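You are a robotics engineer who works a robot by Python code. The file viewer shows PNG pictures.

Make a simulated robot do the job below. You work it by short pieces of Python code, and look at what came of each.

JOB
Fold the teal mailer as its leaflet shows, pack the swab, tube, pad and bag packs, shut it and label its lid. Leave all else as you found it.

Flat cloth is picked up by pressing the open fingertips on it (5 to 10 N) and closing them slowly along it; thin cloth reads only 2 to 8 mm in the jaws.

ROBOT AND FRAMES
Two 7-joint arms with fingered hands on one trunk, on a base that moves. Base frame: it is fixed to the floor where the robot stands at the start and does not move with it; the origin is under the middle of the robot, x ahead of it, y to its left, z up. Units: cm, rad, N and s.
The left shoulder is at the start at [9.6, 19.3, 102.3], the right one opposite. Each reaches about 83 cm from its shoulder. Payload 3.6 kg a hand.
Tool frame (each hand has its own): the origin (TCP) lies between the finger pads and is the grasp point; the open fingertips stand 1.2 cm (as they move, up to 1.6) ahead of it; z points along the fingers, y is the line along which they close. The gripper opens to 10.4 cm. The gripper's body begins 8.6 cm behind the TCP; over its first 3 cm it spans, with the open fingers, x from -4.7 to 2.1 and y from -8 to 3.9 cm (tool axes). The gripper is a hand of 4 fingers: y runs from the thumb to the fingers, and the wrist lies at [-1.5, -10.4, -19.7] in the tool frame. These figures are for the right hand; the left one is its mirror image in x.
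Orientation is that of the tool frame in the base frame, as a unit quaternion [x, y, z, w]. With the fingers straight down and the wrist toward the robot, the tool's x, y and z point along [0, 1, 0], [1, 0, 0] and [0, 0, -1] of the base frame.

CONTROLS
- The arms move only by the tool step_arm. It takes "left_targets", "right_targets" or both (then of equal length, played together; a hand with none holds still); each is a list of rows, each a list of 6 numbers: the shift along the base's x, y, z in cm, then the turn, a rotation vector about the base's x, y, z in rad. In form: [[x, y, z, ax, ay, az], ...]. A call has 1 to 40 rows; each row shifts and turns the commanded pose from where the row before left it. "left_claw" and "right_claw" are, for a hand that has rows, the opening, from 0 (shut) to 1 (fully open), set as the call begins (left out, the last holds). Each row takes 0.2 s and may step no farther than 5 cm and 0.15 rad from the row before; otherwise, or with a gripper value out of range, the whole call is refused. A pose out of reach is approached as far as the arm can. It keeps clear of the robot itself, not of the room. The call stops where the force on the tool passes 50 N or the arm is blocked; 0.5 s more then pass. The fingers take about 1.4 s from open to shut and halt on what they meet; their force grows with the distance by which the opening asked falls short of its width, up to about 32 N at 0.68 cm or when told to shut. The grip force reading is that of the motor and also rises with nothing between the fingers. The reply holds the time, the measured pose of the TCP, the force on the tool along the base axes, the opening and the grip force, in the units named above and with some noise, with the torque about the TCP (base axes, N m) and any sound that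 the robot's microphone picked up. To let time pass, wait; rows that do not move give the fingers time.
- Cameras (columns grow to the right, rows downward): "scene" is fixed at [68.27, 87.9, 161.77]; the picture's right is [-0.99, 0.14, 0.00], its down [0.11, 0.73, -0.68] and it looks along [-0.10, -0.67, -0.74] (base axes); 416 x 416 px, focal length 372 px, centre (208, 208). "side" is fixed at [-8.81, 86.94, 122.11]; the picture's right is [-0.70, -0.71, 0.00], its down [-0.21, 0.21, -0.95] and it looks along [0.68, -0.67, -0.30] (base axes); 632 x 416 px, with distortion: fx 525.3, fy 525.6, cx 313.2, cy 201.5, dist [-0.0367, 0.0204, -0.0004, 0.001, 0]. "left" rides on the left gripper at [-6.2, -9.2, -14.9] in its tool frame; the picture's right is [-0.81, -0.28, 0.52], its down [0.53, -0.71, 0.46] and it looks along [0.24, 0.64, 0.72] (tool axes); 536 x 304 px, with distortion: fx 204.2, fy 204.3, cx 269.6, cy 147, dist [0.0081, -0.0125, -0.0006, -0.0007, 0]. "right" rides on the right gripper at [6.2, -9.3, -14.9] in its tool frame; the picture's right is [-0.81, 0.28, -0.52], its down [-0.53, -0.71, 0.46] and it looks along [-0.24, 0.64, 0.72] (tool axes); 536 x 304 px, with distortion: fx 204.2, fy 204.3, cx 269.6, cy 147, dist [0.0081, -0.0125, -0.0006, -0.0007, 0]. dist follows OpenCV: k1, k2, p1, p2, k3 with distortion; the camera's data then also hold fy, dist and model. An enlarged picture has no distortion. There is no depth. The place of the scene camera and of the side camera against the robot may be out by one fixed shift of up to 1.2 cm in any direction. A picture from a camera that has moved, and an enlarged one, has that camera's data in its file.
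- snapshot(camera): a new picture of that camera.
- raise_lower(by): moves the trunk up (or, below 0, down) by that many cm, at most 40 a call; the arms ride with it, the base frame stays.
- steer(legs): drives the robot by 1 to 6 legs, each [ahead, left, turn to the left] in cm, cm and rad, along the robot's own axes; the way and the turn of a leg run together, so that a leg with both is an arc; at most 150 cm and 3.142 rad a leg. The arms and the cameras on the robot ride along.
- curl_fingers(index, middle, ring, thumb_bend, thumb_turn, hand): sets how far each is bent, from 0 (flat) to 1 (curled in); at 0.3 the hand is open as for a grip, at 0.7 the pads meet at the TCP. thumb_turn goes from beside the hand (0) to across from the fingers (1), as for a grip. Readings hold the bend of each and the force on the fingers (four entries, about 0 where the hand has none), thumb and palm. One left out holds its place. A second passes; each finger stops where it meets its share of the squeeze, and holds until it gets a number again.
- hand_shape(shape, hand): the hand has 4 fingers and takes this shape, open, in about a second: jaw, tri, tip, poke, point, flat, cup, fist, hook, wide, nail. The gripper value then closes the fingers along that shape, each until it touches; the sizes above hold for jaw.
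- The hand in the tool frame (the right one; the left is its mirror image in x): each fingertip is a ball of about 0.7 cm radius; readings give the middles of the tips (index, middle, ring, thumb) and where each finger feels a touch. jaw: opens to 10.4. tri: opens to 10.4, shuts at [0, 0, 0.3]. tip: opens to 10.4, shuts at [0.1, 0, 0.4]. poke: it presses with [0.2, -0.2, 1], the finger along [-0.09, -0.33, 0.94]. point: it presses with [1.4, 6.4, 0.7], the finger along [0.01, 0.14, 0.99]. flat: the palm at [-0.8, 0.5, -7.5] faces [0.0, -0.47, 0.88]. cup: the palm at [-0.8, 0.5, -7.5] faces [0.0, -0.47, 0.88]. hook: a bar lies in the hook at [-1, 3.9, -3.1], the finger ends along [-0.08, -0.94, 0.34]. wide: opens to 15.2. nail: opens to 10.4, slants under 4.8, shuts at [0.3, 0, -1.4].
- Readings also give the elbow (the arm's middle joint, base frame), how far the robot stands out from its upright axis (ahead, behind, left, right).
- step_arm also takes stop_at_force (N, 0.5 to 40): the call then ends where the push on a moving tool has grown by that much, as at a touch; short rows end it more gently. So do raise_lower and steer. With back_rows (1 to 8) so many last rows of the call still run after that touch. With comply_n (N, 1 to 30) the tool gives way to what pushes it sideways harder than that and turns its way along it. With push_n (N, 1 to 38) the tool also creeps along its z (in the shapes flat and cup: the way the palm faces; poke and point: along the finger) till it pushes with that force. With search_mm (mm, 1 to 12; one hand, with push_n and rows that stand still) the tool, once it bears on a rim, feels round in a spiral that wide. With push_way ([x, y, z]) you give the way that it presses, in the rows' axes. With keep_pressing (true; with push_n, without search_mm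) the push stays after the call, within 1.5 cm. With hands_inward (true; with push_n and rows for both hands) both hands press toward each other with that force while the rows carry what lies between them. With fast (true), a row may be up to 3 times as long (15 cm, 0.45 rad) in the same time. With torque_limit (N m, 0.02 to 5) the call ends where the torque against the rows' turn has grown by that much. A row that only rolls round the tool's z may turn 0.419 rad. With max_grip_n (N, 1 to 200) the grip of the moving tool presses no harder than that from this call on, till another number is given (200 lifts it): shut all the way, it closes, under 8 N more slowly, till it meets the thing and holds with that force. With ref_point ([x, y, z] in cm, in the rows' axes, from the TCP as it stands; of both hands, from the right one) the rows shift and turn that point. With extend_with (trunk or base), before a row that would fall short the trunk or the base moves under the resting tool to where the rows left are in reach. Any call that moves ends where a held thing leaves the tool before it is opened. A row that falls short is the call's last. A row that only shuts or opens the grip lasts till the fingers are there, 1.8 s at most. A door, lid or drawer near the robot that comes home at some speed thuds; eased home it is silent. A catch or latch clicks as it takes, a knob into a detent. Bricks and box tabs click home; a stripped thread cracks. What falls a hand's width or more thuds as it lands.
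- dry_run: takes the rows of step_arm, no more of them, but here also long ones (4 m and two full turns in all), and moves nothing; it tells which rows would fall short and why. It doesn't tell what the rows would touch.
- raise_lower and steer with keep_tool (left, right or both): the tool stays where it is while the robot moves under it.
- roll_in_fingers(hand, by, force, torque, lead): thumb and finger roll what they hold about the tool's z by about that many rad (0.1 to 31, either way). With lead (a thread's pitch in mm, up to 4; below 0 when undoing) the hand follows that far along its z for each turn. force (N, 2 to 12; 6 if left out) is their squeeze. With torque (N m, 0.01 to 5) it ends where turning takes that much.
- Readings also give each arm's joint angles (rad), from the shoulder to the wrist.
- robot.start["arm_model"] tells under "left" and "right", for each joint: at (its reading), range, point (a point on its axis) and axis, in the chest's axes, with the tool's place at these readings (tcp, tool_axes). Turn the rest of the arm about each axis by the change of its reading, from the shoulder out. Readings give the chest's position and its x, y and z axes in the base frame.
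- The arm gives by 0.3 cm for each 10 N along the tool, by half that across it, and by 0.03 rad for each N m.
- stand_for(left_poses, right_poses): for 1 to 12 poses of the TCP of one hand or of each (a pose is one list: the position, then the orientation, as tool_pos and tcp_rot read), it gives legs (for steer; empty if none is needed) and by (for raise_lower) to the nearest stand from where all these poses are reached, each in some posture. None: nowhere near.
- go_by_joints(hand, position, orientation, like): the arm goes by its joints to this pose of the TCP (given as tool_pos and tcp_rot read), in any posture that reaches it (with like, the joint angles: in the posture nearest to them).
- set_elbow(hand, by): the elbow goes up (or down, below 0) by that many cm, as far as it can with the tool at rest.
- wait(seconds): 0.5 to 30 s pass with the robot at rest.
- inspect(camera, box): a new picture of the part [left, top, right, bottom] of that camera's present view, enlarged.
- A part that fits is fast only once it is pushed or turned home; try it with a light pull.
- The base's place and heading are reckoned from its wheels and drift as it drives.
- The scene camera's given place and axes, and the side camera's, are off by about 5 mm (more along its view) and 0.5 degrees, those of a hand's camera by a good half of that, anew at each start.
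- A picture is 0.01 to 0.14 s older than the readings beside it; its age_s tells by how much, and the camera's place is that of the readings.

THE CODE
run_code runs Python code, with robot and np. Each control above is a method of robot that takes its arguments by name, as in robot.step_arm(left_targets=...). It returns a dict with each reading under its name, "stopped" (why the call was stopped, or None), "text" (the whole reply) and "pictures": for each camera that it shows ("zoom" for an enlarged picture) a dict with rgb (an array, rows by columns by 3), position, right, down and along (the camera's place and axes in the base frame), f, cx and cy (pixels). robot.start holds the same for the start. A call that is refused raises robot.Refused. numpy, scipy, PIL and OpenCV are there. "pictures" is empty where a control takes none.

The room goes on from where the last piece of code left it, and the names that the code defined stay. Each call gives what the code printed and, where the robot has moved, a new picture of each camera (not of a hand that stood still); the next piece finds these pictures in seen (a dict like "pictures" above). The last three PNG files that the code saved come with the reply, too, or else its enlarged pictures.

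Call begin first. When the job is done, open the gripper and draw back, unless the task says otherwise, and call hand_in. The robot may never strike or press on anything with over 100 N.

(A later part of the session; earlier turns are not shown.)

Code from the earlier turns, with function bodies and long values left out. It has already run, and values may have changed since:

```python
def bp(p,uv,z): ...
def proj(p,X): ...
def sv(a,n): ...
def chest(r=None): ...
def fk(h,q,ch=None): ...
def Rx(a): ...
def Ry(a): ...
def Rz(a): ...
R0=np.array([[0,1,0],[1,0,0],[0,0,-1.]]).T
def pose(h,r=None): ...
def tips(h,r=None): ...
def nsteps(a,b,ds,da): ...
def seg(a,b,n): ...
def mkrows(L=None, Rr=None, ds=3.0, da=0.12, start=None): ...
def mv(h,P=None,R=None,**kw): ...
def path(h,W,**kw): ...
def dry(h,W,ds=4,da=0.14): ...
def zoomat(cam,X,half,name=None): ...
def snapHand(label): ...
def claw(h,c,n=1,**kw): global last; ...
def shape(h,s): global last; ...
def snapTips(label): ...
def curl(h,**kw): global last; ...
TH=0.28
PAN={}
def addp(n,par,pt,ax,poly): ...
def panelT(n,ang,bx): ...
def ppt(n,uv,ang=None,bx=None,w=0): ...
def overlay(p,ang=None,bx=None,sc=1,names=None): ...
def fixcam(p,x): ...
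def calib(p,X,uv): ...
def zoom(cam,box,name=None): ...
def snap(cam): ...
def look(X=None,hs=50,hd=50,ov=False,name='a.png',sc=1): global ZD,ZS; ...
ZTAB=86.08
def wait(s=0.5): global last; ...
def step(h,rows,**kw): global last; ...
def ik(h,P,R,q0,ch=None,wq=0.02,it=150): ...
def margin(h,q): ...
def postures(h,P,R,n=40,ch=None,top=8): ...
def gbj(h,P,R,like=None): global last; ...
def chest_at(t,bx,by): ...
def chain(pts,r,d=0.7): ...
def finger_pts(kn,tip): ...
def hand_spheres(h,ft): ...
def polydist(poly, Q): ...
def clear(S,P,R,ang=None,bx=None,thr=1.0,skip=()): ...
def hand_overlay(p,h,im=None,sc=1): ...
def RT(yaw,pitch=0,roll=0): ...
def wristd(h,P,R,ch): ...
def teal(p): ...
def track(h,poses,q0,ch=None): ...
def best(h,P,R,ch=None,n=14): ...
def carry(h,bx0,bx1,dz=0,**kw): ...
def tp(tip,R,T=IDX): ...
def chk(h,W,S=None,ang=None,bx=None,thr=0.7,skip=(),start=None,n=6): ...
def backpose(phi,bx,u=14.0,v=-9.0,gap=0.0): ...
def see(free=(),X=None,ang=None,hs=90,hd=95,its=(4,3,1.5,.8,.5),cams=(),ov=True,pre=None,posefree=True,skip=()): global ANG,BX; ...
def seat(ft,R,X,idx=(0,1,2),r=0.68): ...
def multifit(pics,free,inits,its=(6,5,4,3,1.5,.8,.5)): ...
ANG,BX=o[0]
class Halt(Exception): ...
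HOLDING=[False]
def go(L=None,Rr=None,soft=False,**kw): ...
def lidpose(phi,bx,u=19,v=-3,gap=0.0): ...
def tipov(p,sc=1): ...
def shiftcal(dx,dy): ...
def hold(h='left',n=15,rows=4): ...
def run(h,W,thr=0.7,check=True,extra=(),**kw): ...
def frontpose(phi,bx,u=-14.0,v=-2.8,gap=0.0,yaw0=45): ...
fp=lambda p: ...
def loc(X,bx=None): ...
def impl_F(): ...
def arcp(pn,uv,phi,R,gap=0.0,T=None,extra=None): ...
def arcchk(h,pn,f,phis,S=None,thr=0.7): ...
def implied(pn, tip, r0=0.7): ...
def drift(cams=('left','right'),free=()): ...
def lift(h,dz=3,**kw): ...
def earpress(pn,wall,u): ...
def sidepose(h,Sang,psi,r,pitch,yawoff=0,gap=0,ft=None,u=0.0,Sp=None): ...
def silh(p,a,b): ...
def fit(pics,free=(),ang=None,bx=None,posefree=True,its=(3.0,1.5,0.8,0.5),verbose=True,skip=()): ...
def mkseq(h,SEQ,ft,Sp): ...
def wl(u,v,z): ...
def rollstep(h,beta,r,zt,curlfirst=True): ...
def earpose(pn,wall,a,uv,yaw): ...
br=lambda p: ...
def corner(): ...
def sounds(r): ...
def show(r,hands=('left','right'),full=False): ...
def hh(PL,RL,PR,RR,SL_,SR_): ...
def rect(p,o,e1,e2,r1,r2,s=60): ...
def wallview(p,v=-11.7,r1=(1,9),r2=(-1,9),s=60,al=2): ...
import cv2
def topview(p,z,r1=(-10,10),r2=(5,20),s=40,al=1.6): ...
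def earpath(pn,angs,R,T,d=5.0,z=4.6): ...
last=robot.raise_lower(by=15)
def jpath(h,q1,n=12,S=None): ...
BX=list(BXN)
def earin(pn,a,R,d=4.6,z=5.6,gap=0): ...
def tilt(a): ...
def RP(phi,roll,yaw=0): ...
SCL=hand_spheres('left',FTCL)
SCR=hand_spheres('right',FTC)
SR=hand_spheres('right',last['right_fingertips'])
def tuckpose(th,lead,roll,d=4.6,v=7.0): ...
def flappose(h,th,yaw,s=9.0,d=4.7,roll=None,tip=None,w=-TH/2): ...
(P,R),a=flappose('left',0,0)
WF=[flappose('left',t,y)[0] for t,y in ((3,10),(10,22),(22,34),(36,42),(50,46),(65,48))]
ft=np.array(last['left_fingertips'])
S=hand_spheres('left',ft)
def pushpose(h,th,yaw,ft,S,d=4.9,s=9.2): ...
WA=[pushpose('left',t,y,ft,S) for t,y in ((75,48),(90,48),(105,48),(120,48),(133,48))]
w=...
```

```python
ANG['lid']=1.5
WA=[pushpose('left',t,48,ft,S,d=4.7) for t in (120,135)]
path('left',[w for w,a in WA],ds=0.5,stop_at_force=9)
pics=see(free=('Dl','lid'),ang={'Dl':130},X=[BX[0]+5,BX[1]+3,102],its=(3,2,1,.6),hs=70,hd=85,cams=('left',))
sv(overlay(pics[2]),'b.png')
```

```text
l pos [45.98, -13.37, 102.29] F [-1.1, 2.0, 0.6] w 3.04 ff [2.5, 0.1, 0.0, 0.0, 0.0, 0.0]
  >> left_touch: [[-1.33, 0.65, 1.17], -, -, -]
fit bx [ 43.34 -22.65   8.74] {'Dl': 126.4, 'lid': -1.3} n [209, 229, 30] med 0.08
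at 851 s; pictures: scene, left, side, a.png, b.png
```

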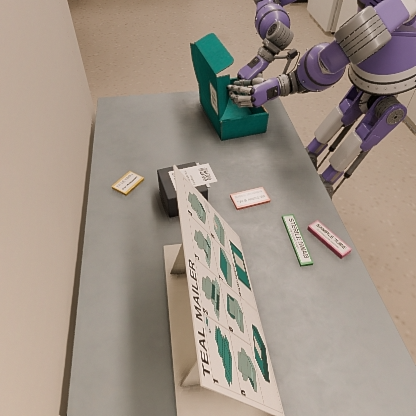

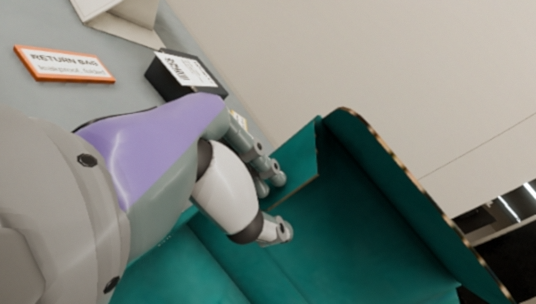

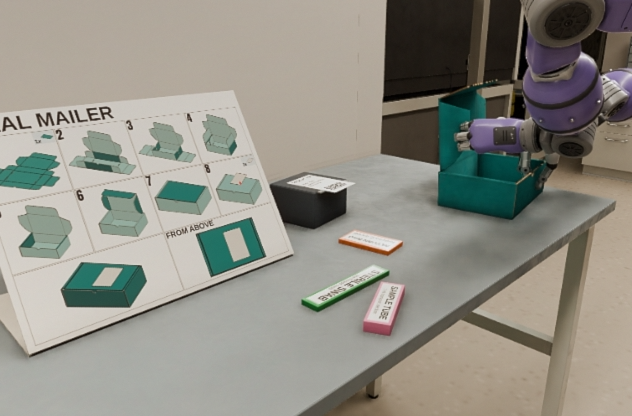

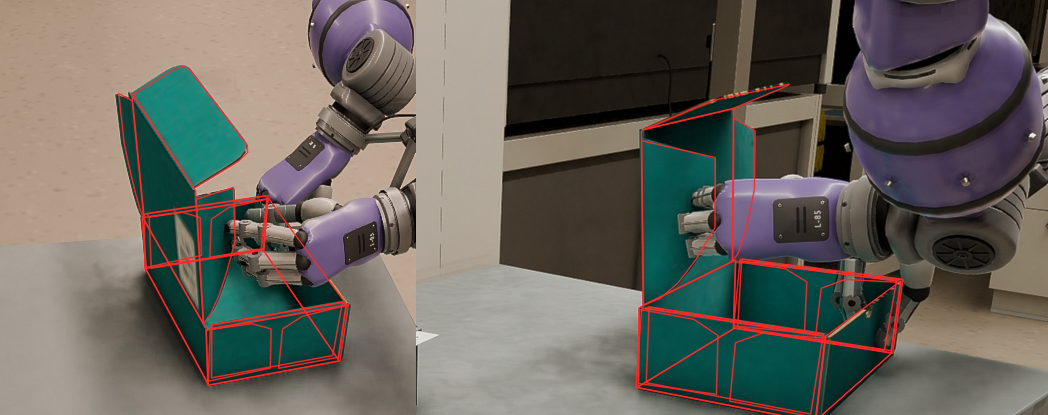

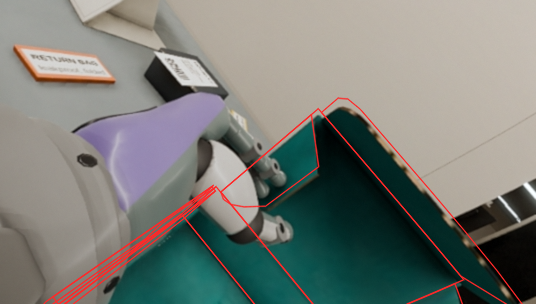

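```python
P,R=pose('left'); mv('left',P+Rz(BX[2])@[0.45,-0.6,0],R,ds=0.3,stop_at_force=6)
pics=see(free=('Dl','lid'),ang={'Dl':133},X=[BX[0]+5,BX[1]+3,102],its=(2,1,.6),hs=70,hd=85,ov=False)
ANG['lid']=0.5
WA=[pushpose('left',t,48,ft,S,d=4.7) for t in (115,100,85,76)]
path('left',[w for w,a in WA],ds=0.8,quiet=True)
P,R=pose('left'); run('left',[(P+Rz(BX[2])@[-5,1.5,0.5],R),(P+Rz(BX[2])@[-8,10,2],R)],ds=1.5,quiet=True)
pics=see(free=('Dl','lid','T'),ang={'Dl':88},X=[BX[0]+5,BX[1]+3,102],its=(3,2,1,.6),hs=70,hd=85)
```

```text
l pos [46.49, -13.94, 102.43] F [-0.9, 2.4, 0.2] w 3.01 ff [2.5, 0.1, 0.0, 0.0, 0.0, 0.0]
  >> left_touch: [[-1.36, 0.7, 1.2], -, -, -]
fit bx [ 43.32 -22.59   8.83] {'Dl': 132.3, 'lid': -3.3} n [213, 232] med 0.08
 seg 0 {}
 seg 1 {}
fit bx [ 43.32 -22.61   8.79] {'Dl': 91.8, 'lid': -1.5, 'T': 70.9} n [224, 199] med 0.08
at 857 s; pictures: scene, left, side, a.png
```

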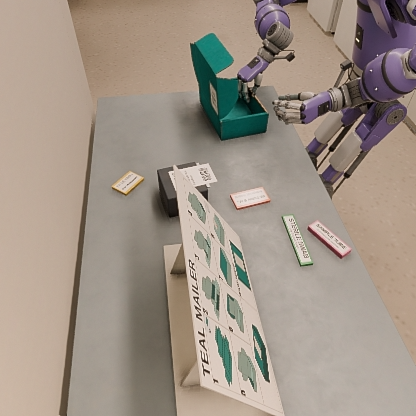

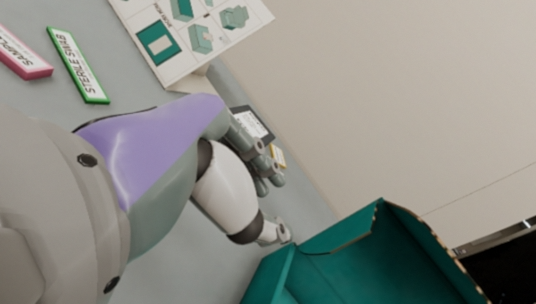

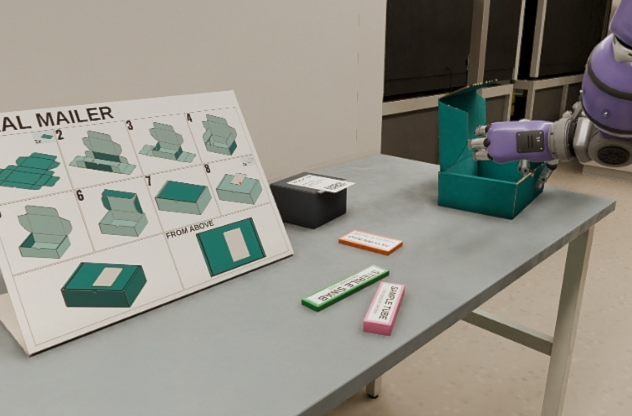

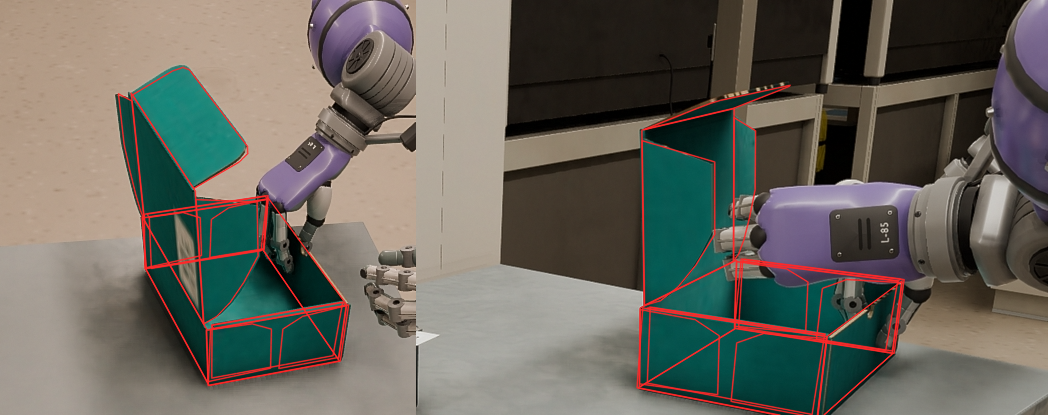

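```python
for i in range(4):
    r=step('right',[[0,0,0.2,0,0,0]]*2)
    f=r['right_wrist_force']; print(f)
    if f[2]<2.5: break
BXN=[42.0,-24.0,-1.0]
carry('right',BX,BXN,ds=0.4,da=0.025); BX=[42.0,-24.0,0.5]
claw('right',0.35,6); HOLDING[0]=False
P,R=pose('right'); mv('right',P+[0,0,7.5],R,ds=1.5,stop_at_force=4,quiet=True)
run('right',[(np.array([33,-46,102.]),RP(0,30,0))],quiet=True)
pics=see(free=('Dl','lid','T','B'),pre=('lid',),X=[BX[0]+5,BX[1],102],its=(2,1,.6),hs=70,hd=85)
shape('left','jaw'); claw('left',0.35,3)
R=RT(BX[2]-8)
print(dry('left',[(wl(-9,12,13),RT(BX[2]-8,0,-25)),(wl(-8.0,4.5,11),R),(wl(-8.0,4.5,4.2),R)]),last['left_joint angles'])
```

```text
[3.6, -0.2, 12.1]
[2.2, -1.2, 5.3]
[0.4, 0.8, -0.6]
r pos [33.59, -28.52, 89.8] F [0.7, -0.1, 0.2] w 0.0 ff [11.6, 5.3, 2.7, 0.1, 19.9, 0.0]
  >> right_touch: [[0.97, 0.38, 0.46], [-1.08, 0.0, 0.28], [-2.61, -0.22, 0.11], [0.11, -0.15, 0.1]]
 seg 0 {}
fit bx [ 41.75 -24.42  -2.89] {'Dl': 88.0, 'lid': -0.1, 'T': 71.0, 'B': 85.3} n [255, 214] med 0.07
left hand would fall short: row 2, 3 (row 2: joint 2, 5 at its end (1 is at the shoulder); short by 4.7 cm and 0.262 rad; another posture of the arm reaches the last pose; with extend_with the robot looks for a place from which the rows are in reach)
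left fingertips at the last pose, as now bent (base frame): [[36.3, -20.6, 90.1], [36.7, -18.9, 90.1], [37.1, -17.3, 90.5], [31.4, -19.0, 90.2]] [-0.365, 1.857, -0.358, 2.375, 2.299, 1.236, 0.731]
at 872 s; pictures: scene, right, left, side, a.png
```

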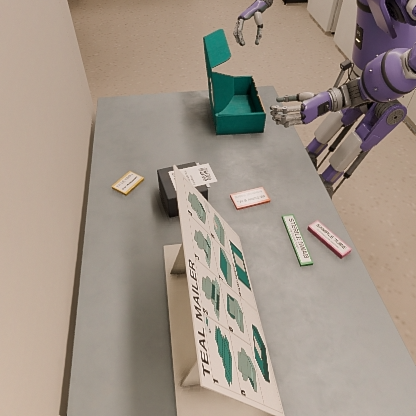

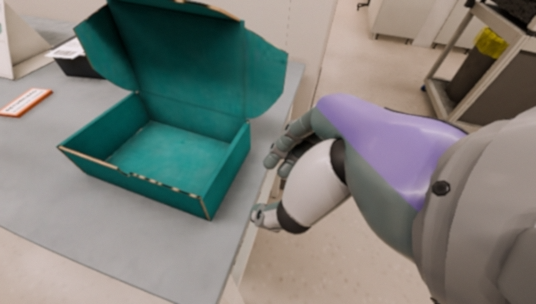

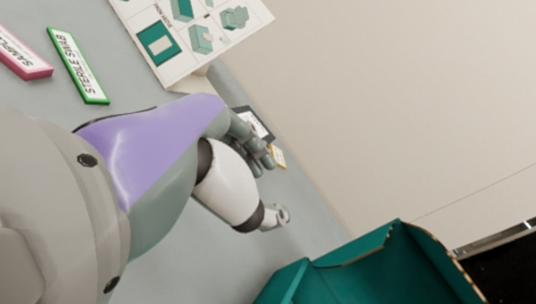

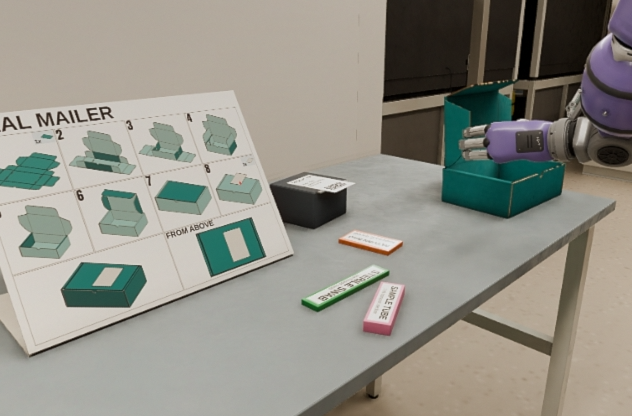

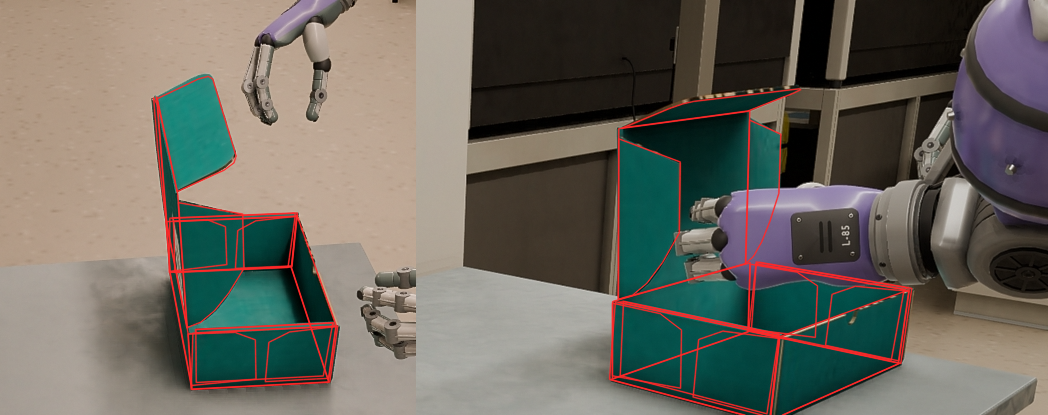

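```python
R=RT(BX[2]-8)
for W in ([(np.array([42,0,103.]),RP(0,-60,10)),(np.array([38,-2,103.]),RT(-45)),(wl(-8.0,4.5,11),R),(wl(-8.0,4.5,4.2),R)],
          [(np.array([42,2,103.]),RT(-60,30)),(np.array([38,-6,100.]),RT(-45)),(wl(-8.0,4.5,11),R),(wl(-8.0,4.5,4.2),R)]):
    print(dry('left',W)[:300])
o=postures('left',wl(-8.0,4.5,4.2),R,n=60,top=10)
```

```text
every row is in reach
left fingertips at the last pose, as now bent (base frame): [[36.3, -20.6, 90.1], [36.7, -18.9, 90.1], [37.1, -17.3, 90.5], [31.4, -19.0, 90.2]]
every row is in reach
left fingertips at the last pose, as now bent (base frame): [[36.3, -20.6, 90.1], [36.7, -18.9, 90.1], [37.1, -17.3, 90.5], [31.4, -19.0, 90.2]]
0.23 [ 1.56  0.94 -1.83  2.29  0.4  -1.18  1.46] elbow [ 17.79  10.87 118.78]
0.23 [ 0.97  0.91 -1.16  2.29  0.38 -1.32  1.1 ] elbow [ 12.27  10.37 109.96]
0.23 [ 0.92  0.9  -1.1   2.29  0.38 -1.34  1.06] elbow [ 11.77  10.12 109.21]
0.23 [ 0.78  0.84 -0.93  2.29  0.36 -1.38  0.95] elbow [ 10.08   9.04 106.71]
0.23 [ 0.6   0.73 -0.72  2.29  0.32 -1.44  0.78] elbow [  7.55   6.62 103.13]
0.23 [ 1.08  0.94 -1.28  2.29  0.39 -1.29  1.17] elbow [ 13.37  10.8  111.65]
0.23 [ 0.41  0.49 -0.45  2.29  0.23 -1.52  0.49] elbow [ 3.87  0.97 98.4 ]
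0.23 [ 0.38  0.42 -0.39  2.29  0.2  -1.54  0.4 ] elbow [ 2.94 -1.06 97.33]
0.23 [ 0.37  0.41 -0.38  2.29  0.2  -1.54  0.39] elbow [ 2.83 -1.32 97.2 ]
0.23 [ 0.34  0.32 -0.32  2.29  0.16 -1.56  0.3 ] elbow [ 1.91 -3.76 96.24]
at 872 s; pictures: scene, side
```

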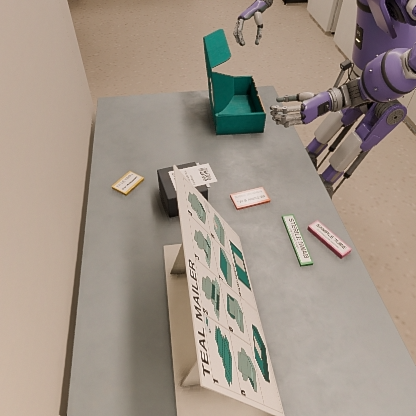

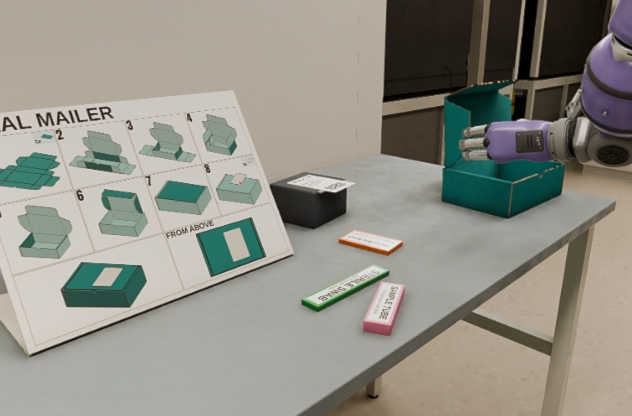

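```python
run('left',[(np.array([42,2,103.]),RT(-60,30)),(np.array([37,-6,100.]),RT(-45)),(wl(-8.0,5.5,11),R)],extra=[(wl(-8.0,5.5,4.2),R)])
run('left',[(wl(-8.0,5.5,4.2),R)],stop_at_force=4,ds=1.0)
claw('left',0,8,max_grip_n=22); show(last,['left']); HOLDING[0]=True
hold('left',20); print(last['left_joint angles'])
pics=see(free=('Dl','lid','T','B'),X=[BX[0]+5,BX[1],102],its=(2,1,.6),hs=70,hd=85)
claw('right',0.45,2)
(P,R),a=flappose('right',0,0)
WF=[flappose('right',t,y)[0] for t,y in ((3,10),(10,22),(22,34),(36,42),(50,46),(65,48))]
SL=hand_spheres('left',last['left_fingertips'])
print(dry('right',[(wl(2,-25,18),RP(0,60)),(P-R[:,2]*7,R),(P,R)]+WF+[flappose('right',133,48)[0]])[:300], hh(*pose('left'),*flappose('right',133,48)[0],SL,SCR))
```

```text
seg 0 {}
 seg 1 {}
 seg 2 {}
l pos [34.15, -18.33, 97.37] F [0.0, -0.3, -0.5] w 3.38 ff [0.0, 0.0, 0.1, 0.0, 0.1, 0.0]
 seg 0 {}
l pos [33.82, -18.69, 90.57] F [0.3, -0.3, -0.6] w 3.38 ff [0.0, 0.0, 0.0, 0.0, 0.0, 0.1]
l pos [33.84, -18.69, 90.61] F [-0.4, 0.6, -0.7] w 0.03 ff [12.0, 4.1, 2.6, 0.0, 18.7, 0.0]
  >> left_touch: [[-0.51, 0.21, 0.38], [1.0, 0.03, 0.26], [2.71, -0.28, -0.06], [-0.09, -0.18, 0.16]]
l pos [34.02, -18.73, 90.32] F [-4.2, 1.8, 19.0] w 0.13 ff [13.4, 4.4, 2.6, 0.0, 23.9, 0.1]
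  >> left_touch: [[-0.52, 0.19, 0.3], [0.99, -0.11, 0.21], [2.7, -0.29, 0.03], [0.08, -0.27, 0.23]]
[-1.115, 2.365, 0.744, 2.279, 0.346, -1.005, 1.854]
fit bx [ 41.46 -24.31  -2.62] {'Dl': 88.6, 'lid': 0.2, 'T': 70.9, 'B': 85.1} n [245, 221] med 0.06
every row is in reach
right fingertips at the last pose, as now bent (base frame): [[48.9, -35.1, 103.4], [48.6, -35.3, 101.7], [48.0, -35.7, 100.2], [44.9, -30.5, 103.2]] [(7.0, 'cam', 'wrist'), (10.9, 'cam', 'cam')]
at 887 s; pictures: scene, right, left, side, a.png
```

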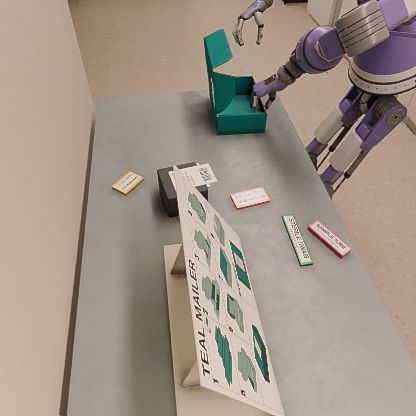

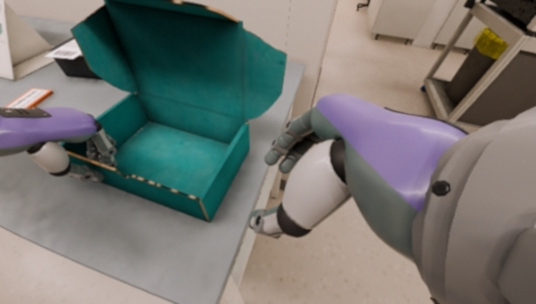

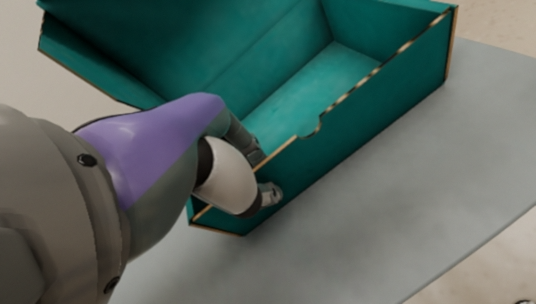

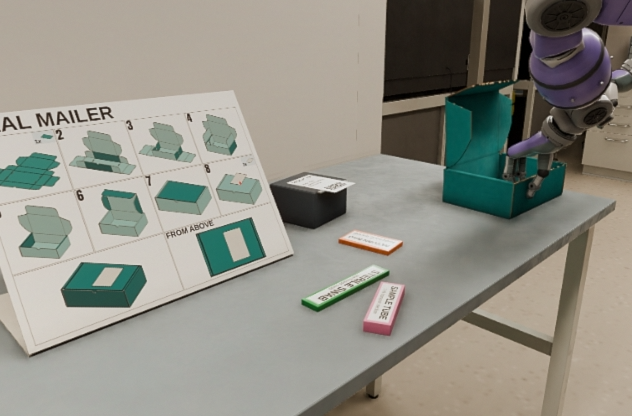

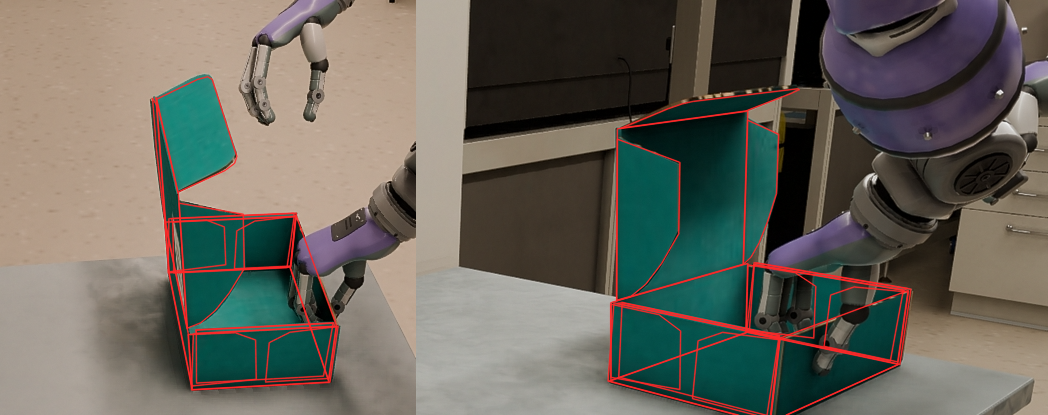

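```python
run('right',[(wl(2,-25,18),RP(0,60)),(P-R[:,2]*7,R)],extra=[(P,R)]+WF)
run('right',[(P,R)],ds=1.0,stop_at_force=3)
claw('right',0,7,max_grip_n=20); show(last,['right'])
path('right',WF[:4],ds=0.5,da=0.06,stop_at_force=10)
path('right',WF[4:],ds=0.5,da=0.06,stop_at_force=10); show(last,['left'])
pics=see(free=('Dr','lid'),ang={'Dr':60},X=[BX[0]+5,BX[1]-3,102],its=(4,3,2,1,.6),hs=70,hd=85,cams=('left',))
```

```text
seg 0 {}
 seg 1 {}
r pos [49.99, -47.91, 103.98] F [-0.1, -0.1, -0.3] w 4.65 ff [0.1, 0.1, 0.0, 0.0, 0.0, 0.0]
 seg 0 {}
r pos [49.95, -41.0, 102.67] F [0.0, -0.9, 0.5] w 4.65 ff [0.1, 0.1, 0.0, 0.1, 0.1, 0.0]
r pos [49.97, -41.06, 102.78] F [0.9, -1.4, -0.2] w 0.01 ff [11.8, 3.8, 4.3, 0.0, 18.6, 0.0]
  >> right_touch: [[0.65, -0.21, 0.43], [-1.09, -0.1, 0.33], [-2.8, -0.06, 0.08], [0.04, -0.44, 0.2]]
r pos [47.28, -40.08, 102.85] F [1.1, -2.1, 1.7] w 0.01 ff [11.1, 4.2, 6.2, 0.0, 19.5, 0.0]
  >> right_touch: [[0.65, -0.26, 0.3], [-1.18, -0.09, 0.32], [-2.86, -0.04, 0.12], [0.17, -0.49, 0.42]]
r pos [45.61, -38.09, 103.17] F [1.9, -4.1, -0.7] w 0.01 ff [15.9, 3.4, 4.1, 0.0, 18.7, 0.0]
  >> right_touch: [[0.75, -0.07, 0.46], [-0.97, -0.14, 0.46], [-2.7, -0.17, 0.08], [0.15, -0.53, 0.18]]
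l pos [34.02, -18.79, 90.32] F [-1.6, 1.1, 17.7] w 0.14 ff [15.6, 4.4, 2.1, 0.1, 22.7, 0.0]
  >> left_touch: [[-0.54, 0.19, 0.33], [0.97, -0.09, 0.18], [2.73, -0.38, -0.02], [0.12, -0.16, 0.18]]
fit bx [ 41.76 -24.41  -1.36] {'Dr': 58.5, 'lid': 7.4} n [238, 206, 117] med 0.09
at 900 s; pictures: scene, right, side, a.png
```

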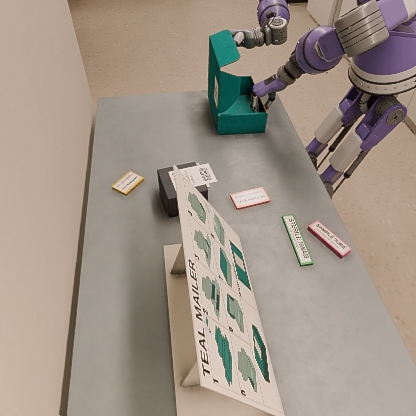

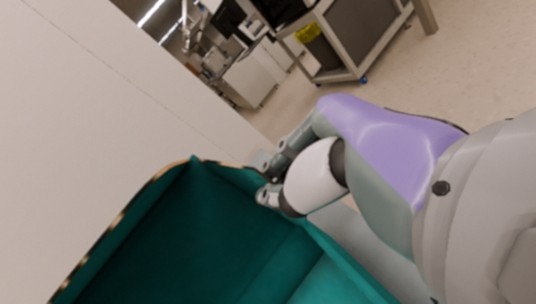

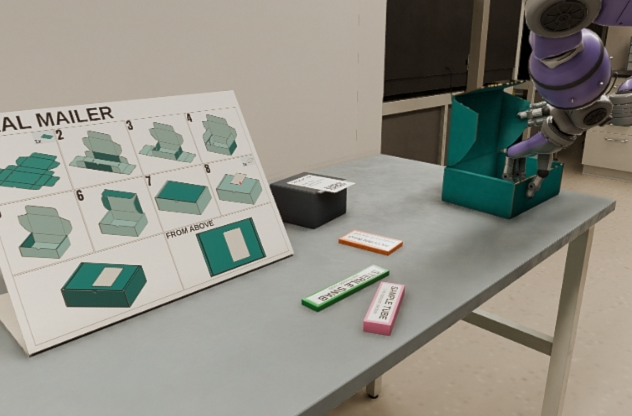

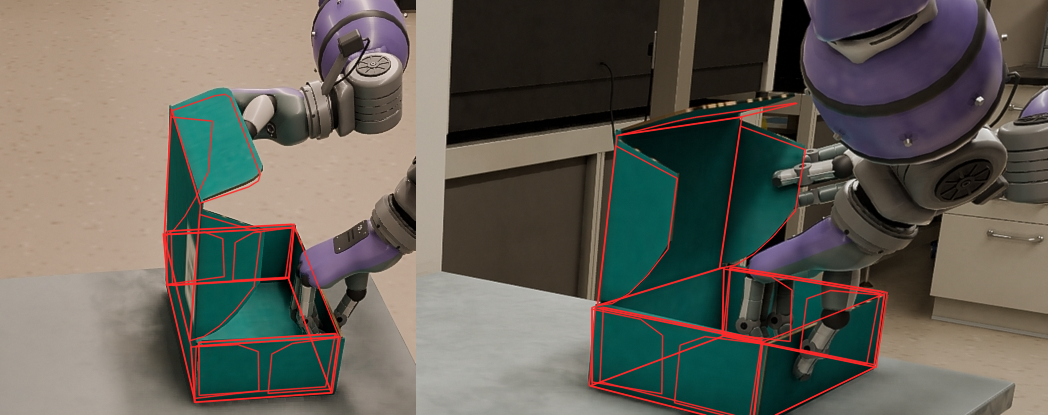

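```python
curl('right',thumb_bend=0.45); ft=np.array(last['right_fingertips']); S=hand_spheres('right',ft)
ANG['lid']=3.0; ANG['T']=64
WA=[pushpose('right',t,48,ft,S,d=4.7) for t in (75,90,105,120,134)]
print(loc(pose('right')[0]))
for w,a in WA: print(np.round(loc(w[0]),1),hh(*pose('left'),*w,SL,S)[0])
run('right',[w for w,a in WA],check=False,ds=0.5,stop_at_force=9)
pics=see(free=('Dr','lid','T'),ang={'Dr':126},X=[BX[0]+5,BX[1]-3,102],its=(3,2,1,.6),hs=70,hd=85,cams=('left',))
```

```text
[  4.   -13.49  16.7 ]
[  4.1 -13.7  16. ] (12.4, 'cam', 'wrist')
[  3.7 -12.5  16.1] (11.2, 'cam', 'wrist')
[  3.6 -11.2  16.1] (10.0, 'cam', 'wrist')
[  3.8 -10.   16.1] (8.8, 'cam', 'wrist')
[ 4.3 -8.9 16. ] (7.8, 'cam', 'wrist')
r pos [45.85, -33.43, 102.41] F [-0.4, -2.2, 0.1] w 2.3 ff [2.1, 0.1, 0.1, 0.1, 0.1, 0.0]
  >> right_touch: [[1.12, 0.08, 0.99], -, -, -]
fit bx [ 41.86 -24.25  -0.97] {'Dr': 130.9, 'lid': 1.8, 'T': 70.2} n [245, 213, 120] med 0.1
at 904 s; pictures: scene, right, side, a.png
```

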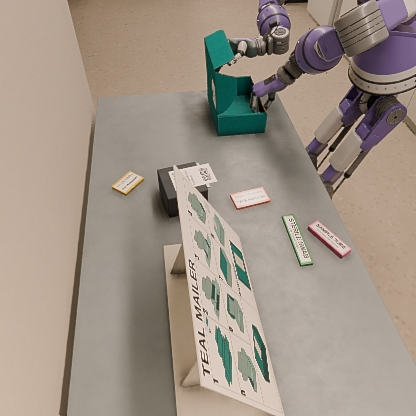

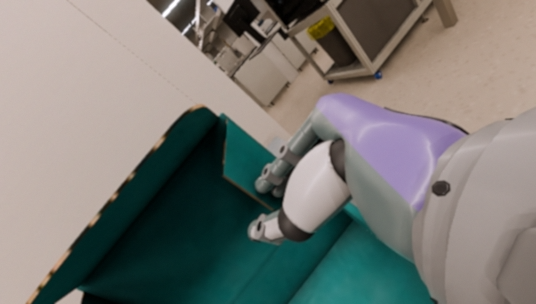

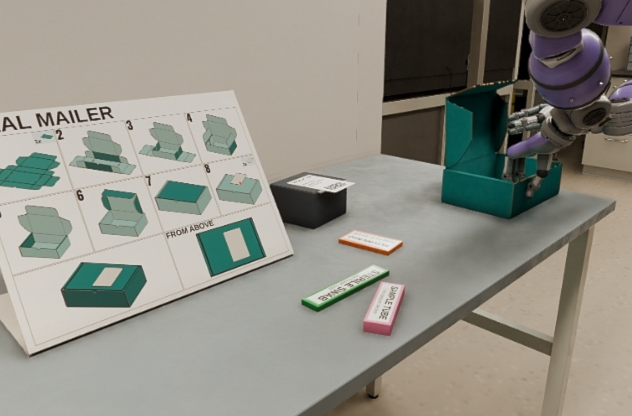

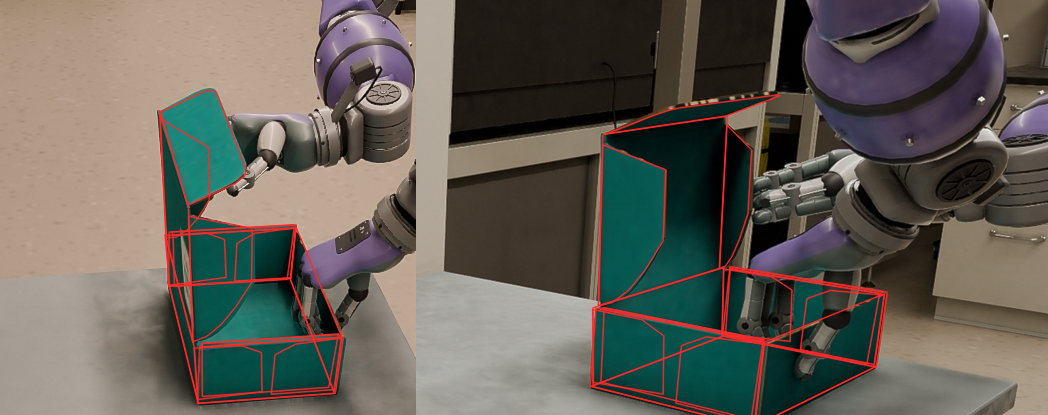

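```python
P,R=pose('right'); mv('right',P+Rz(BX[2])@[0.25,0.3,0],R,ds=0.3,stop_at_force=6)
ANG['lid']=2
WA=[pushpose('right',t,48,ft,S,d=4.7) for t in (115,100,85,76)]
path('right',[w for w,a in WA],ds=0.8,quiet=True)
ANG['Dr']=90
P,R=pose('right'); run('right',[(P+Rz(BX[2])@[-5,-1.5,0.5],R),(P+Rz(BX[2])@[-7,-11,2],RP(0,65,-10))],ds=1.5,quiet=True)
def unpress(h,thr=2.5):
    for i in range(6):
        r=step(h,[[0,0,0.2,0,0,0]]*2); f=r[h+'_wrist_force']
        if f[2]<thr: break
    print('unpressed',f)
unpress('left'); claw('left',0.35,6); HOLDING[0]=False
P,R=pose('left'); run('left',[(P+[0,0,7.5],R),(np.array([37,-3,101.]),RT(-45))],ds=1.5,quiet=True)
pics=see(free=('Dr','Dl','lid','T','B'),X=[BX[0]+5,BX[1],102],its=(3,2,1,.6),hs=70,hd=85,cams=('right',))
print(last['left_joint angles'],last['right_joint angles'])
```

```text
r pos [46.06, -33.04, 102.43] F [-0.6, -3.0, -0.3] w 2.29 ff [2.3, 0.1, 0.0, 0.0, 0.0, 0.0]
  >> right_touch: [[1.16, 0.06, 1.05], -, -, -]
 seg 0 {}
 seg 1 {}
unpressed [0.4, -0.2, -0.6]
 seg 0 {}
 seg 1 {}
fit bx [ 41.64 -24.19  -0.6 ] {'Dr': 92.6, 'Dl': 88.9, 'lid': 1.2, 'T': 71.1, 'B': 85.8} n [236, 232, 178] med 0.12
[-0.304, 2.559, -0.239, 1.99, 0.967, 0.398, 0.874] [1.522, 1.442, -1.714, 2.171, 2.512, 0.112, 0.054]
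at 918 s; pictures: scene, right, left, side, a.png
```

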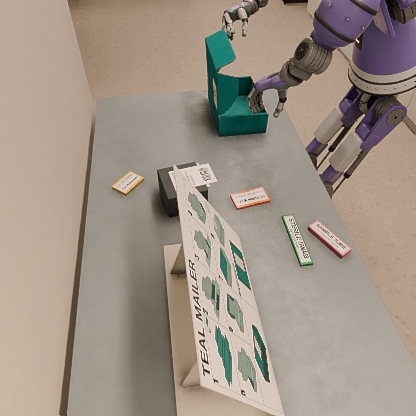

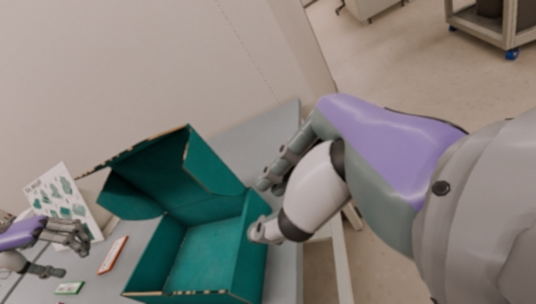

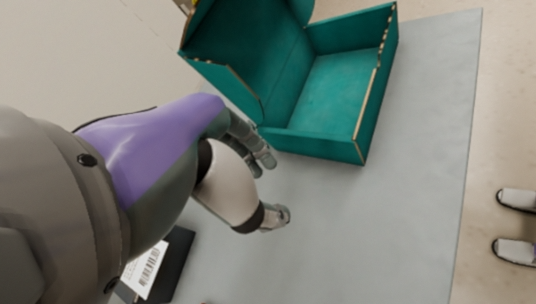

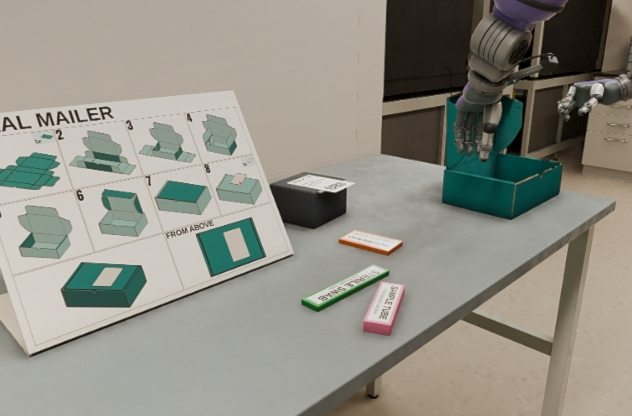

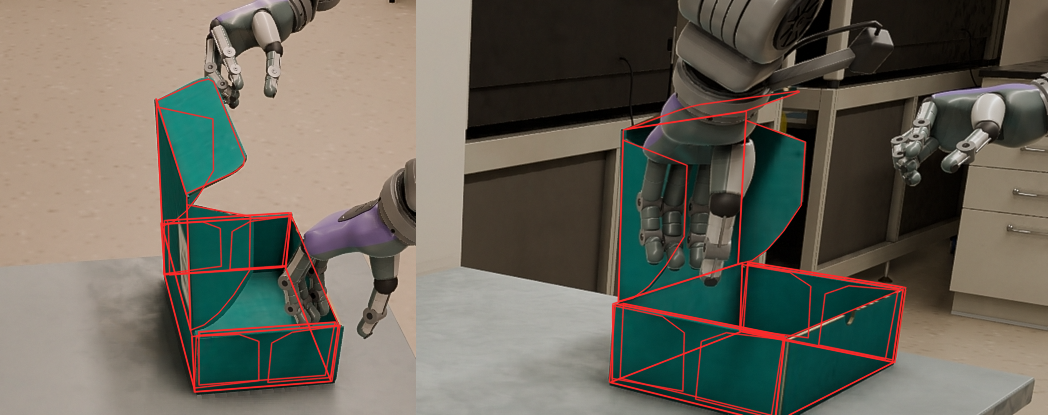

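```python
PK0={'swab':(37.5,34),'tube':(29.5,35),'pad':(80,7),'bag':(46,18)}
ZZ={}
ims=[]
for n,(x,y) in PK0.items():
    a=zoomat('scene',[x,y,87],32 if n in('swab','tube') else 24); ZZ[n,'scene']=a; ims.append(cv2.resize(a['rgb'],(416,416)))
    print(n,a['rgb'].shape)
sv(np.hstack(ims),'a.png')
ims=[]
for n,(x,y) in PK0.items():
    if n=='pad': continue
    a=zoomat('side',[x,y,87],36 if n in('swab','tube') else 28); ZZ[n,'side']=a; ims.append(a['rgb'][:412]); print(n,a['rgb'].shape)
sv(np.hstack(ims),'b.png')
LF=zoom('side',[40,205,300,350]); sv(cv2.resize(LF['rgb'],None,fx=2,fy=2,interpolation=cv2.INTER_CUBIC),'c.png')
```

```text
swab (416, 416, 3)
tube (416, 416, 3)
pad (416, 416, 3)
bag (416, 416, 3)
swab (415, 632, 3)
tube (415, 632, 3)
bag (415, 632, 3)
at 918 s; pictures: a.png, b.png, c.png
```

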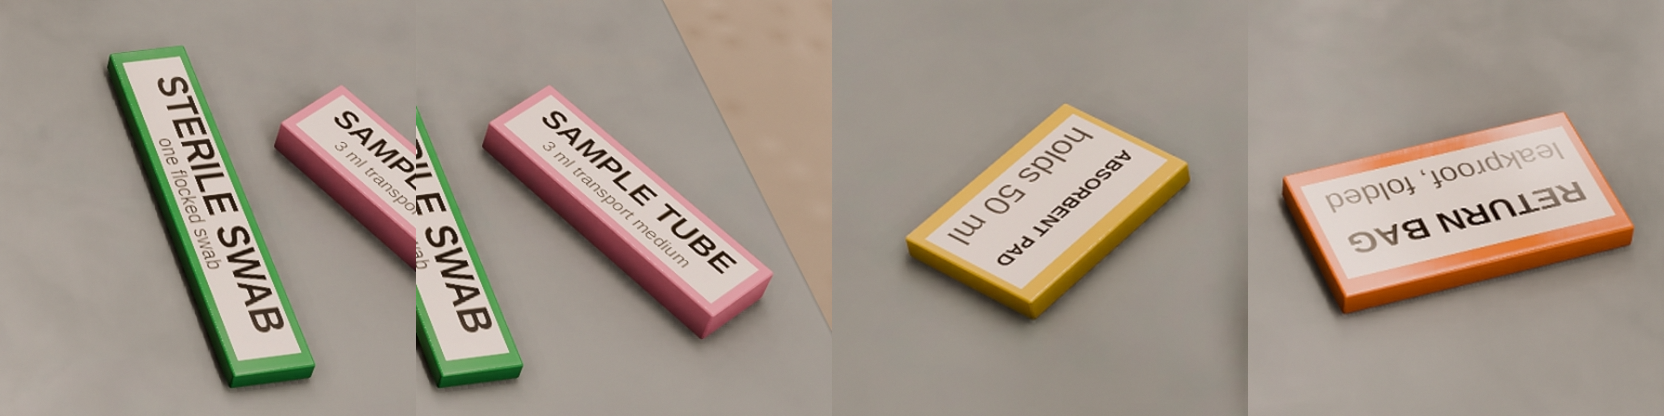

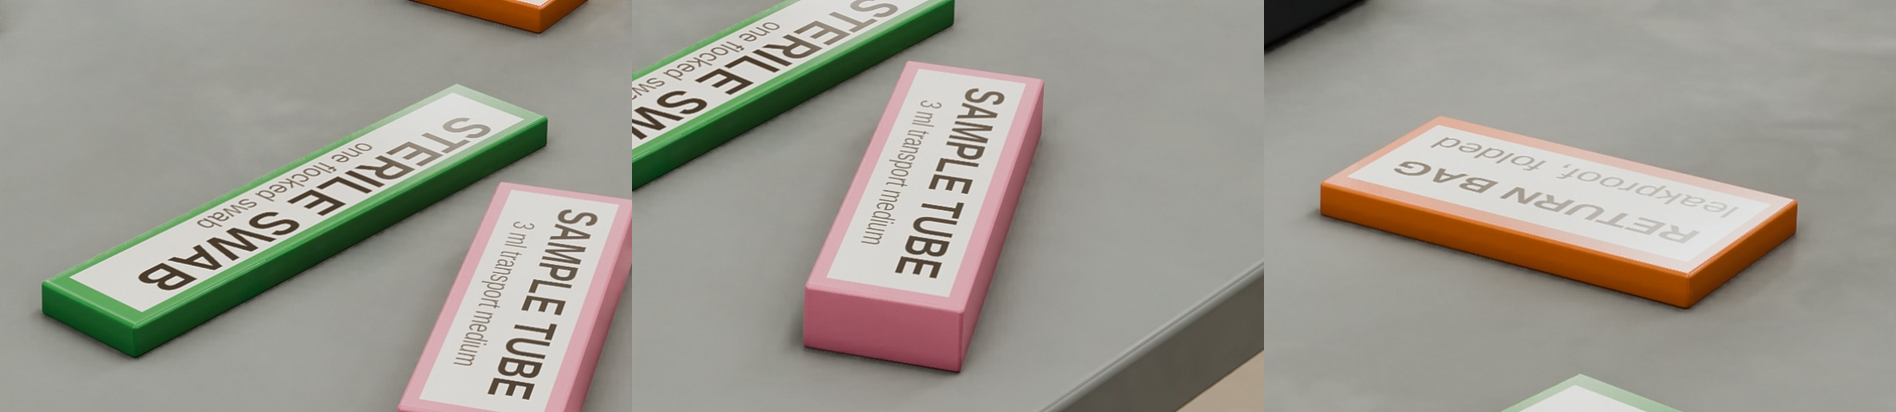

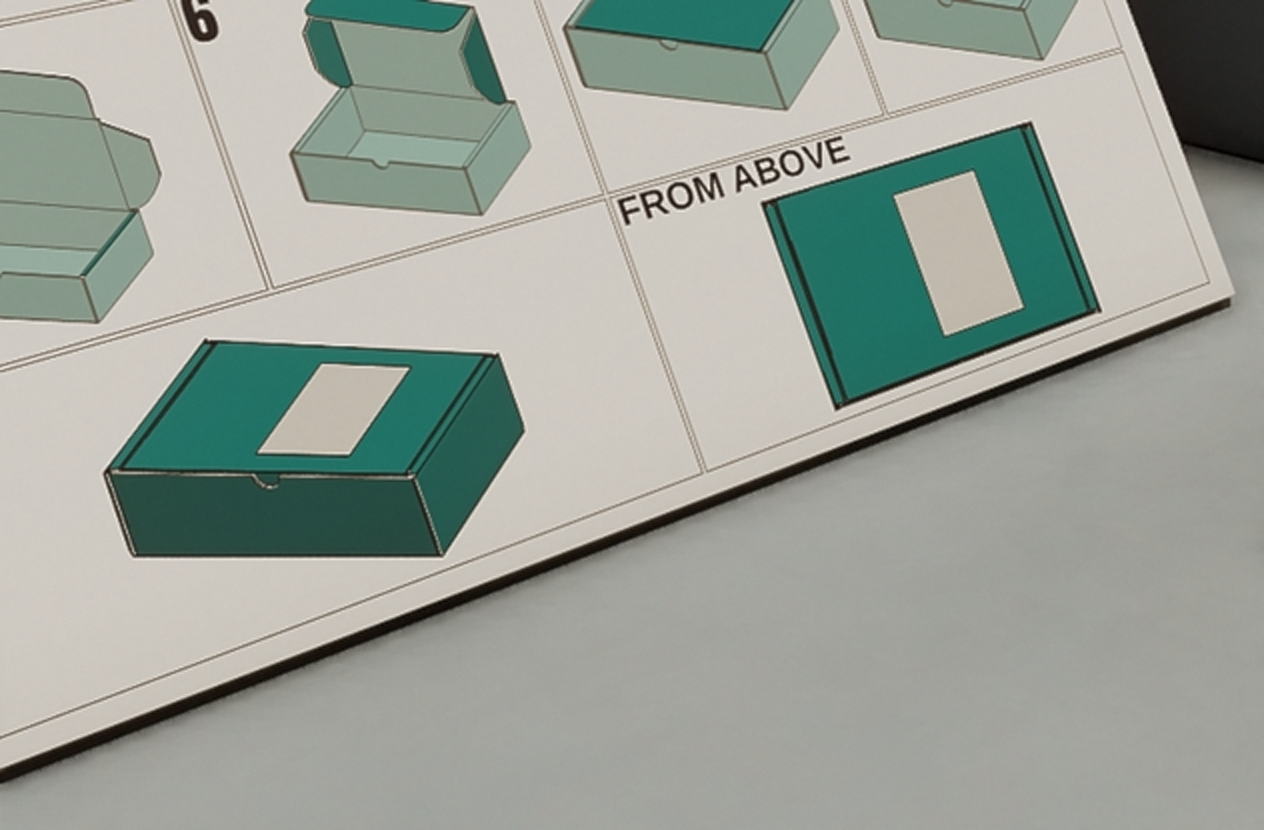

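```python
from scipy.optimize import least_squares
OBS={'swab':{'scene':([(110,54),(184,46),(315,365),(231,377)],[None,None,(312,377),(230,389)]),'side':([(457,84),(548,117),(135,326),(42,284)],[None,(546,146),(135,358),(42,316)])},
'tube':{'scene':([(73,121),(134,86),(357,273),(296,315)],[(66,146),None,(349,294),(287,339)]),'side':([(276,62),(412,78),(330,310),(173,284)],[None,None,(329,372),(172,346)])},
'pad':{'scene':([(233,103),(357,164),(201,304),(75,238)],[None,(357,181),(201,319),(76,253)])},
'bag':{'scene':([(36,178),(315,112),(385,227),(98,297)],[None,None,(384,243),(98,313)]),'side':([(177,116),(533,202),(426,275),(57,183)],[None,(532,234),(425,308),(57,214)])}}
PK={}
for n,ob in OBS.items():
    C=np.array([bp(ZZ[n,'scene'],uv,87.2) for uv in ob['scene'][0]]); c=C.mean(0)
    e1=C[1]-C[0]+C[2]-C[3]; e2=C[3]-C[0]+C[2]-C[1]
    x0=[c[0],c[1],np.degrees(np.arctan2(e1[1],e1[0])),np.linalg.norm(e1)/2,np.linalg.norm(e2)/2,1.1]
    sgn=np.sign(np.cross(e1,e2)[2])
    def cor(x,top):
        return np.array([np.array([x[0],x[1],ZTAB+(x[5] if top else 0)])+Rz(x[2])@[a*x[3]/2,sgn*b*x[4]/2,0] for a,b in ((-1,-1),(1,-1),(1,1),(-1,1))])
    def res(x):
        o=[]
        for cam,(tp_,bt) in ob.items():
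            p=ZZ[n,cam]; U=proj(p,cor(x,1)); V=proj(p,cor(x,0)); sc=np.linalg.norm(np.array(p['position'])-[x[0],x[1],87])/p['f']
            for i in range(4):
                o+=list((U[i]-tp_[i])*sc)
                if bt[i]: o+=list((V[i]-bt[i])*sc)
        return o
    s=least_squares(res,x0); x=s.x
    if x[3]<x[4]: x=np.array([x[0],x[1],x[2]+90,x[4],x[3],x[5]])
    x[2]=(x[2]+90)%180-90; PK[n]=x; print(n,np.round(x,2),'rms',round(np.sqrt(np.mean(s.fun**2)),2))
Hm=cv2.getPerspectiveTransform(np.float32([(763,202),(1032,123),(1101,311),(836,409)]),np.float32([(8.15,12.68),(8.15,-12.68),(-8.15,-12.68),(-8.15,12.68)]))
q=cv2.perspectiveTransform(np.float32([[(893,194),(975,171),(1024,307),(945,336)]]),Hm)[0]; print(q,q.mean(0))
```

```text
swab [ 37.07  33.85 -89.64  16.01   3.17   0.78] rms 0.07
tube [ 29.04  35.29 -62.88  11.47   3.47   1.53] rms 0.06
pad [79.6   7.1  48.33  7.95  5.51  0.72] rms 0.04
bag [45.65 18.06  9.94  9.96  5.54  0.8 ] rms 0.05
[[ 5.89  1.92]
 [ 5.74 -5.89]
 [-5.75 -5.86]
 [-5.8   1.83]] [ 0.02 -2.  ]
at 918 s; pictures: none, as the robot has not moved
```

```python
print(last['stands out'],last['robot x, y, heading'],last['chest position'])
run('right',[(np.array([34,-58,104.]),RP(10,45,0)),(np.array([30,-72,100.]),RT(0,25,15))])
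shape('right','jaw'); claw('right',0.4,1)
print(last['right_joint angles'],last['right_elbow'])
c0,Rc0=chest()
PP=[(np.array([37.07,33.85,87.2]),RT(0)),(np.array([29.04,35.3,87.2]),RT(27)),(np.array([45.65,18.06,87.2]),RT(-80)),(wl(2.5,0,1.1),RT(0)),(wl(-2,-6,1.1),RT(0)),(wl(-5,0,11),RT(0)),(np.array([35,20,98.]),RT(0))]
for dx,dy in ((0,18),(0,26),(0,34),(-4,26)):
    ch=(c0+[dx,dy,0],Rc0); o=[best('left',*w,ch=ch,n=10) for w in PP]
    print(dx,dy,[None if b is None else b[0] for b in o]); 
    if (dx,dy)==(0,26):
        for b in o: print('    ',b[1])
```

```text
[49.7, 26.0, 44.2, 56.5] [-5.93, -31.8, 0.004] [-3.36, -31.83, 126.75]
 seg 0 {}
 seg 1 {}
r pos [29.97, -71.89, 99.85] F [0.3, 0.1, 0.1] w 2.56 ff [0.0, 0.0, 0.1, 0.1, 0.0, 0.1]
[1.576, 1.993, -1.895, 2.206, 2.258, 0.14, -0.609] [-11.97, -80.86, 128.26]
0 18 [0.89, 0.57, 0.68, 0.4, 0.26, 0.1, 0.29]
0 26 [0.66, 0.37, 0.83, 0.15, 0.0, 0.27, 0.17]
     [ 0.19  1.24 -0.25  1.86  0.82 -0.73  0.54]
     [-0.4   1.25  0.17  2.15  0.38 -0.98  1.29]
     [ 1.19  0.8  -1.01  1.19 -1.38  1.18  1.86]
     [ 1.11 -0.25 -1.16  1.12  0.04 -1.41  1.16]
     [ 1.52 -0.4  -1.84  1.01 -2.46  1.3  -1.47]
     [ 1.57 -0.13 -1.58  1.58 -2.52  1.69 -1.48]
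     [ 1.68  1.38 -1.69  2.35 -2.43  1.07 -1.93]
0 34 [0.5, 0.22, 0.94, None, None, None, 0.12]
-4 26 [0.79, 0.47, 0.78, 0.09, None, 0.26, 0.31]
at 924 s; pictures: scene, right, side
```

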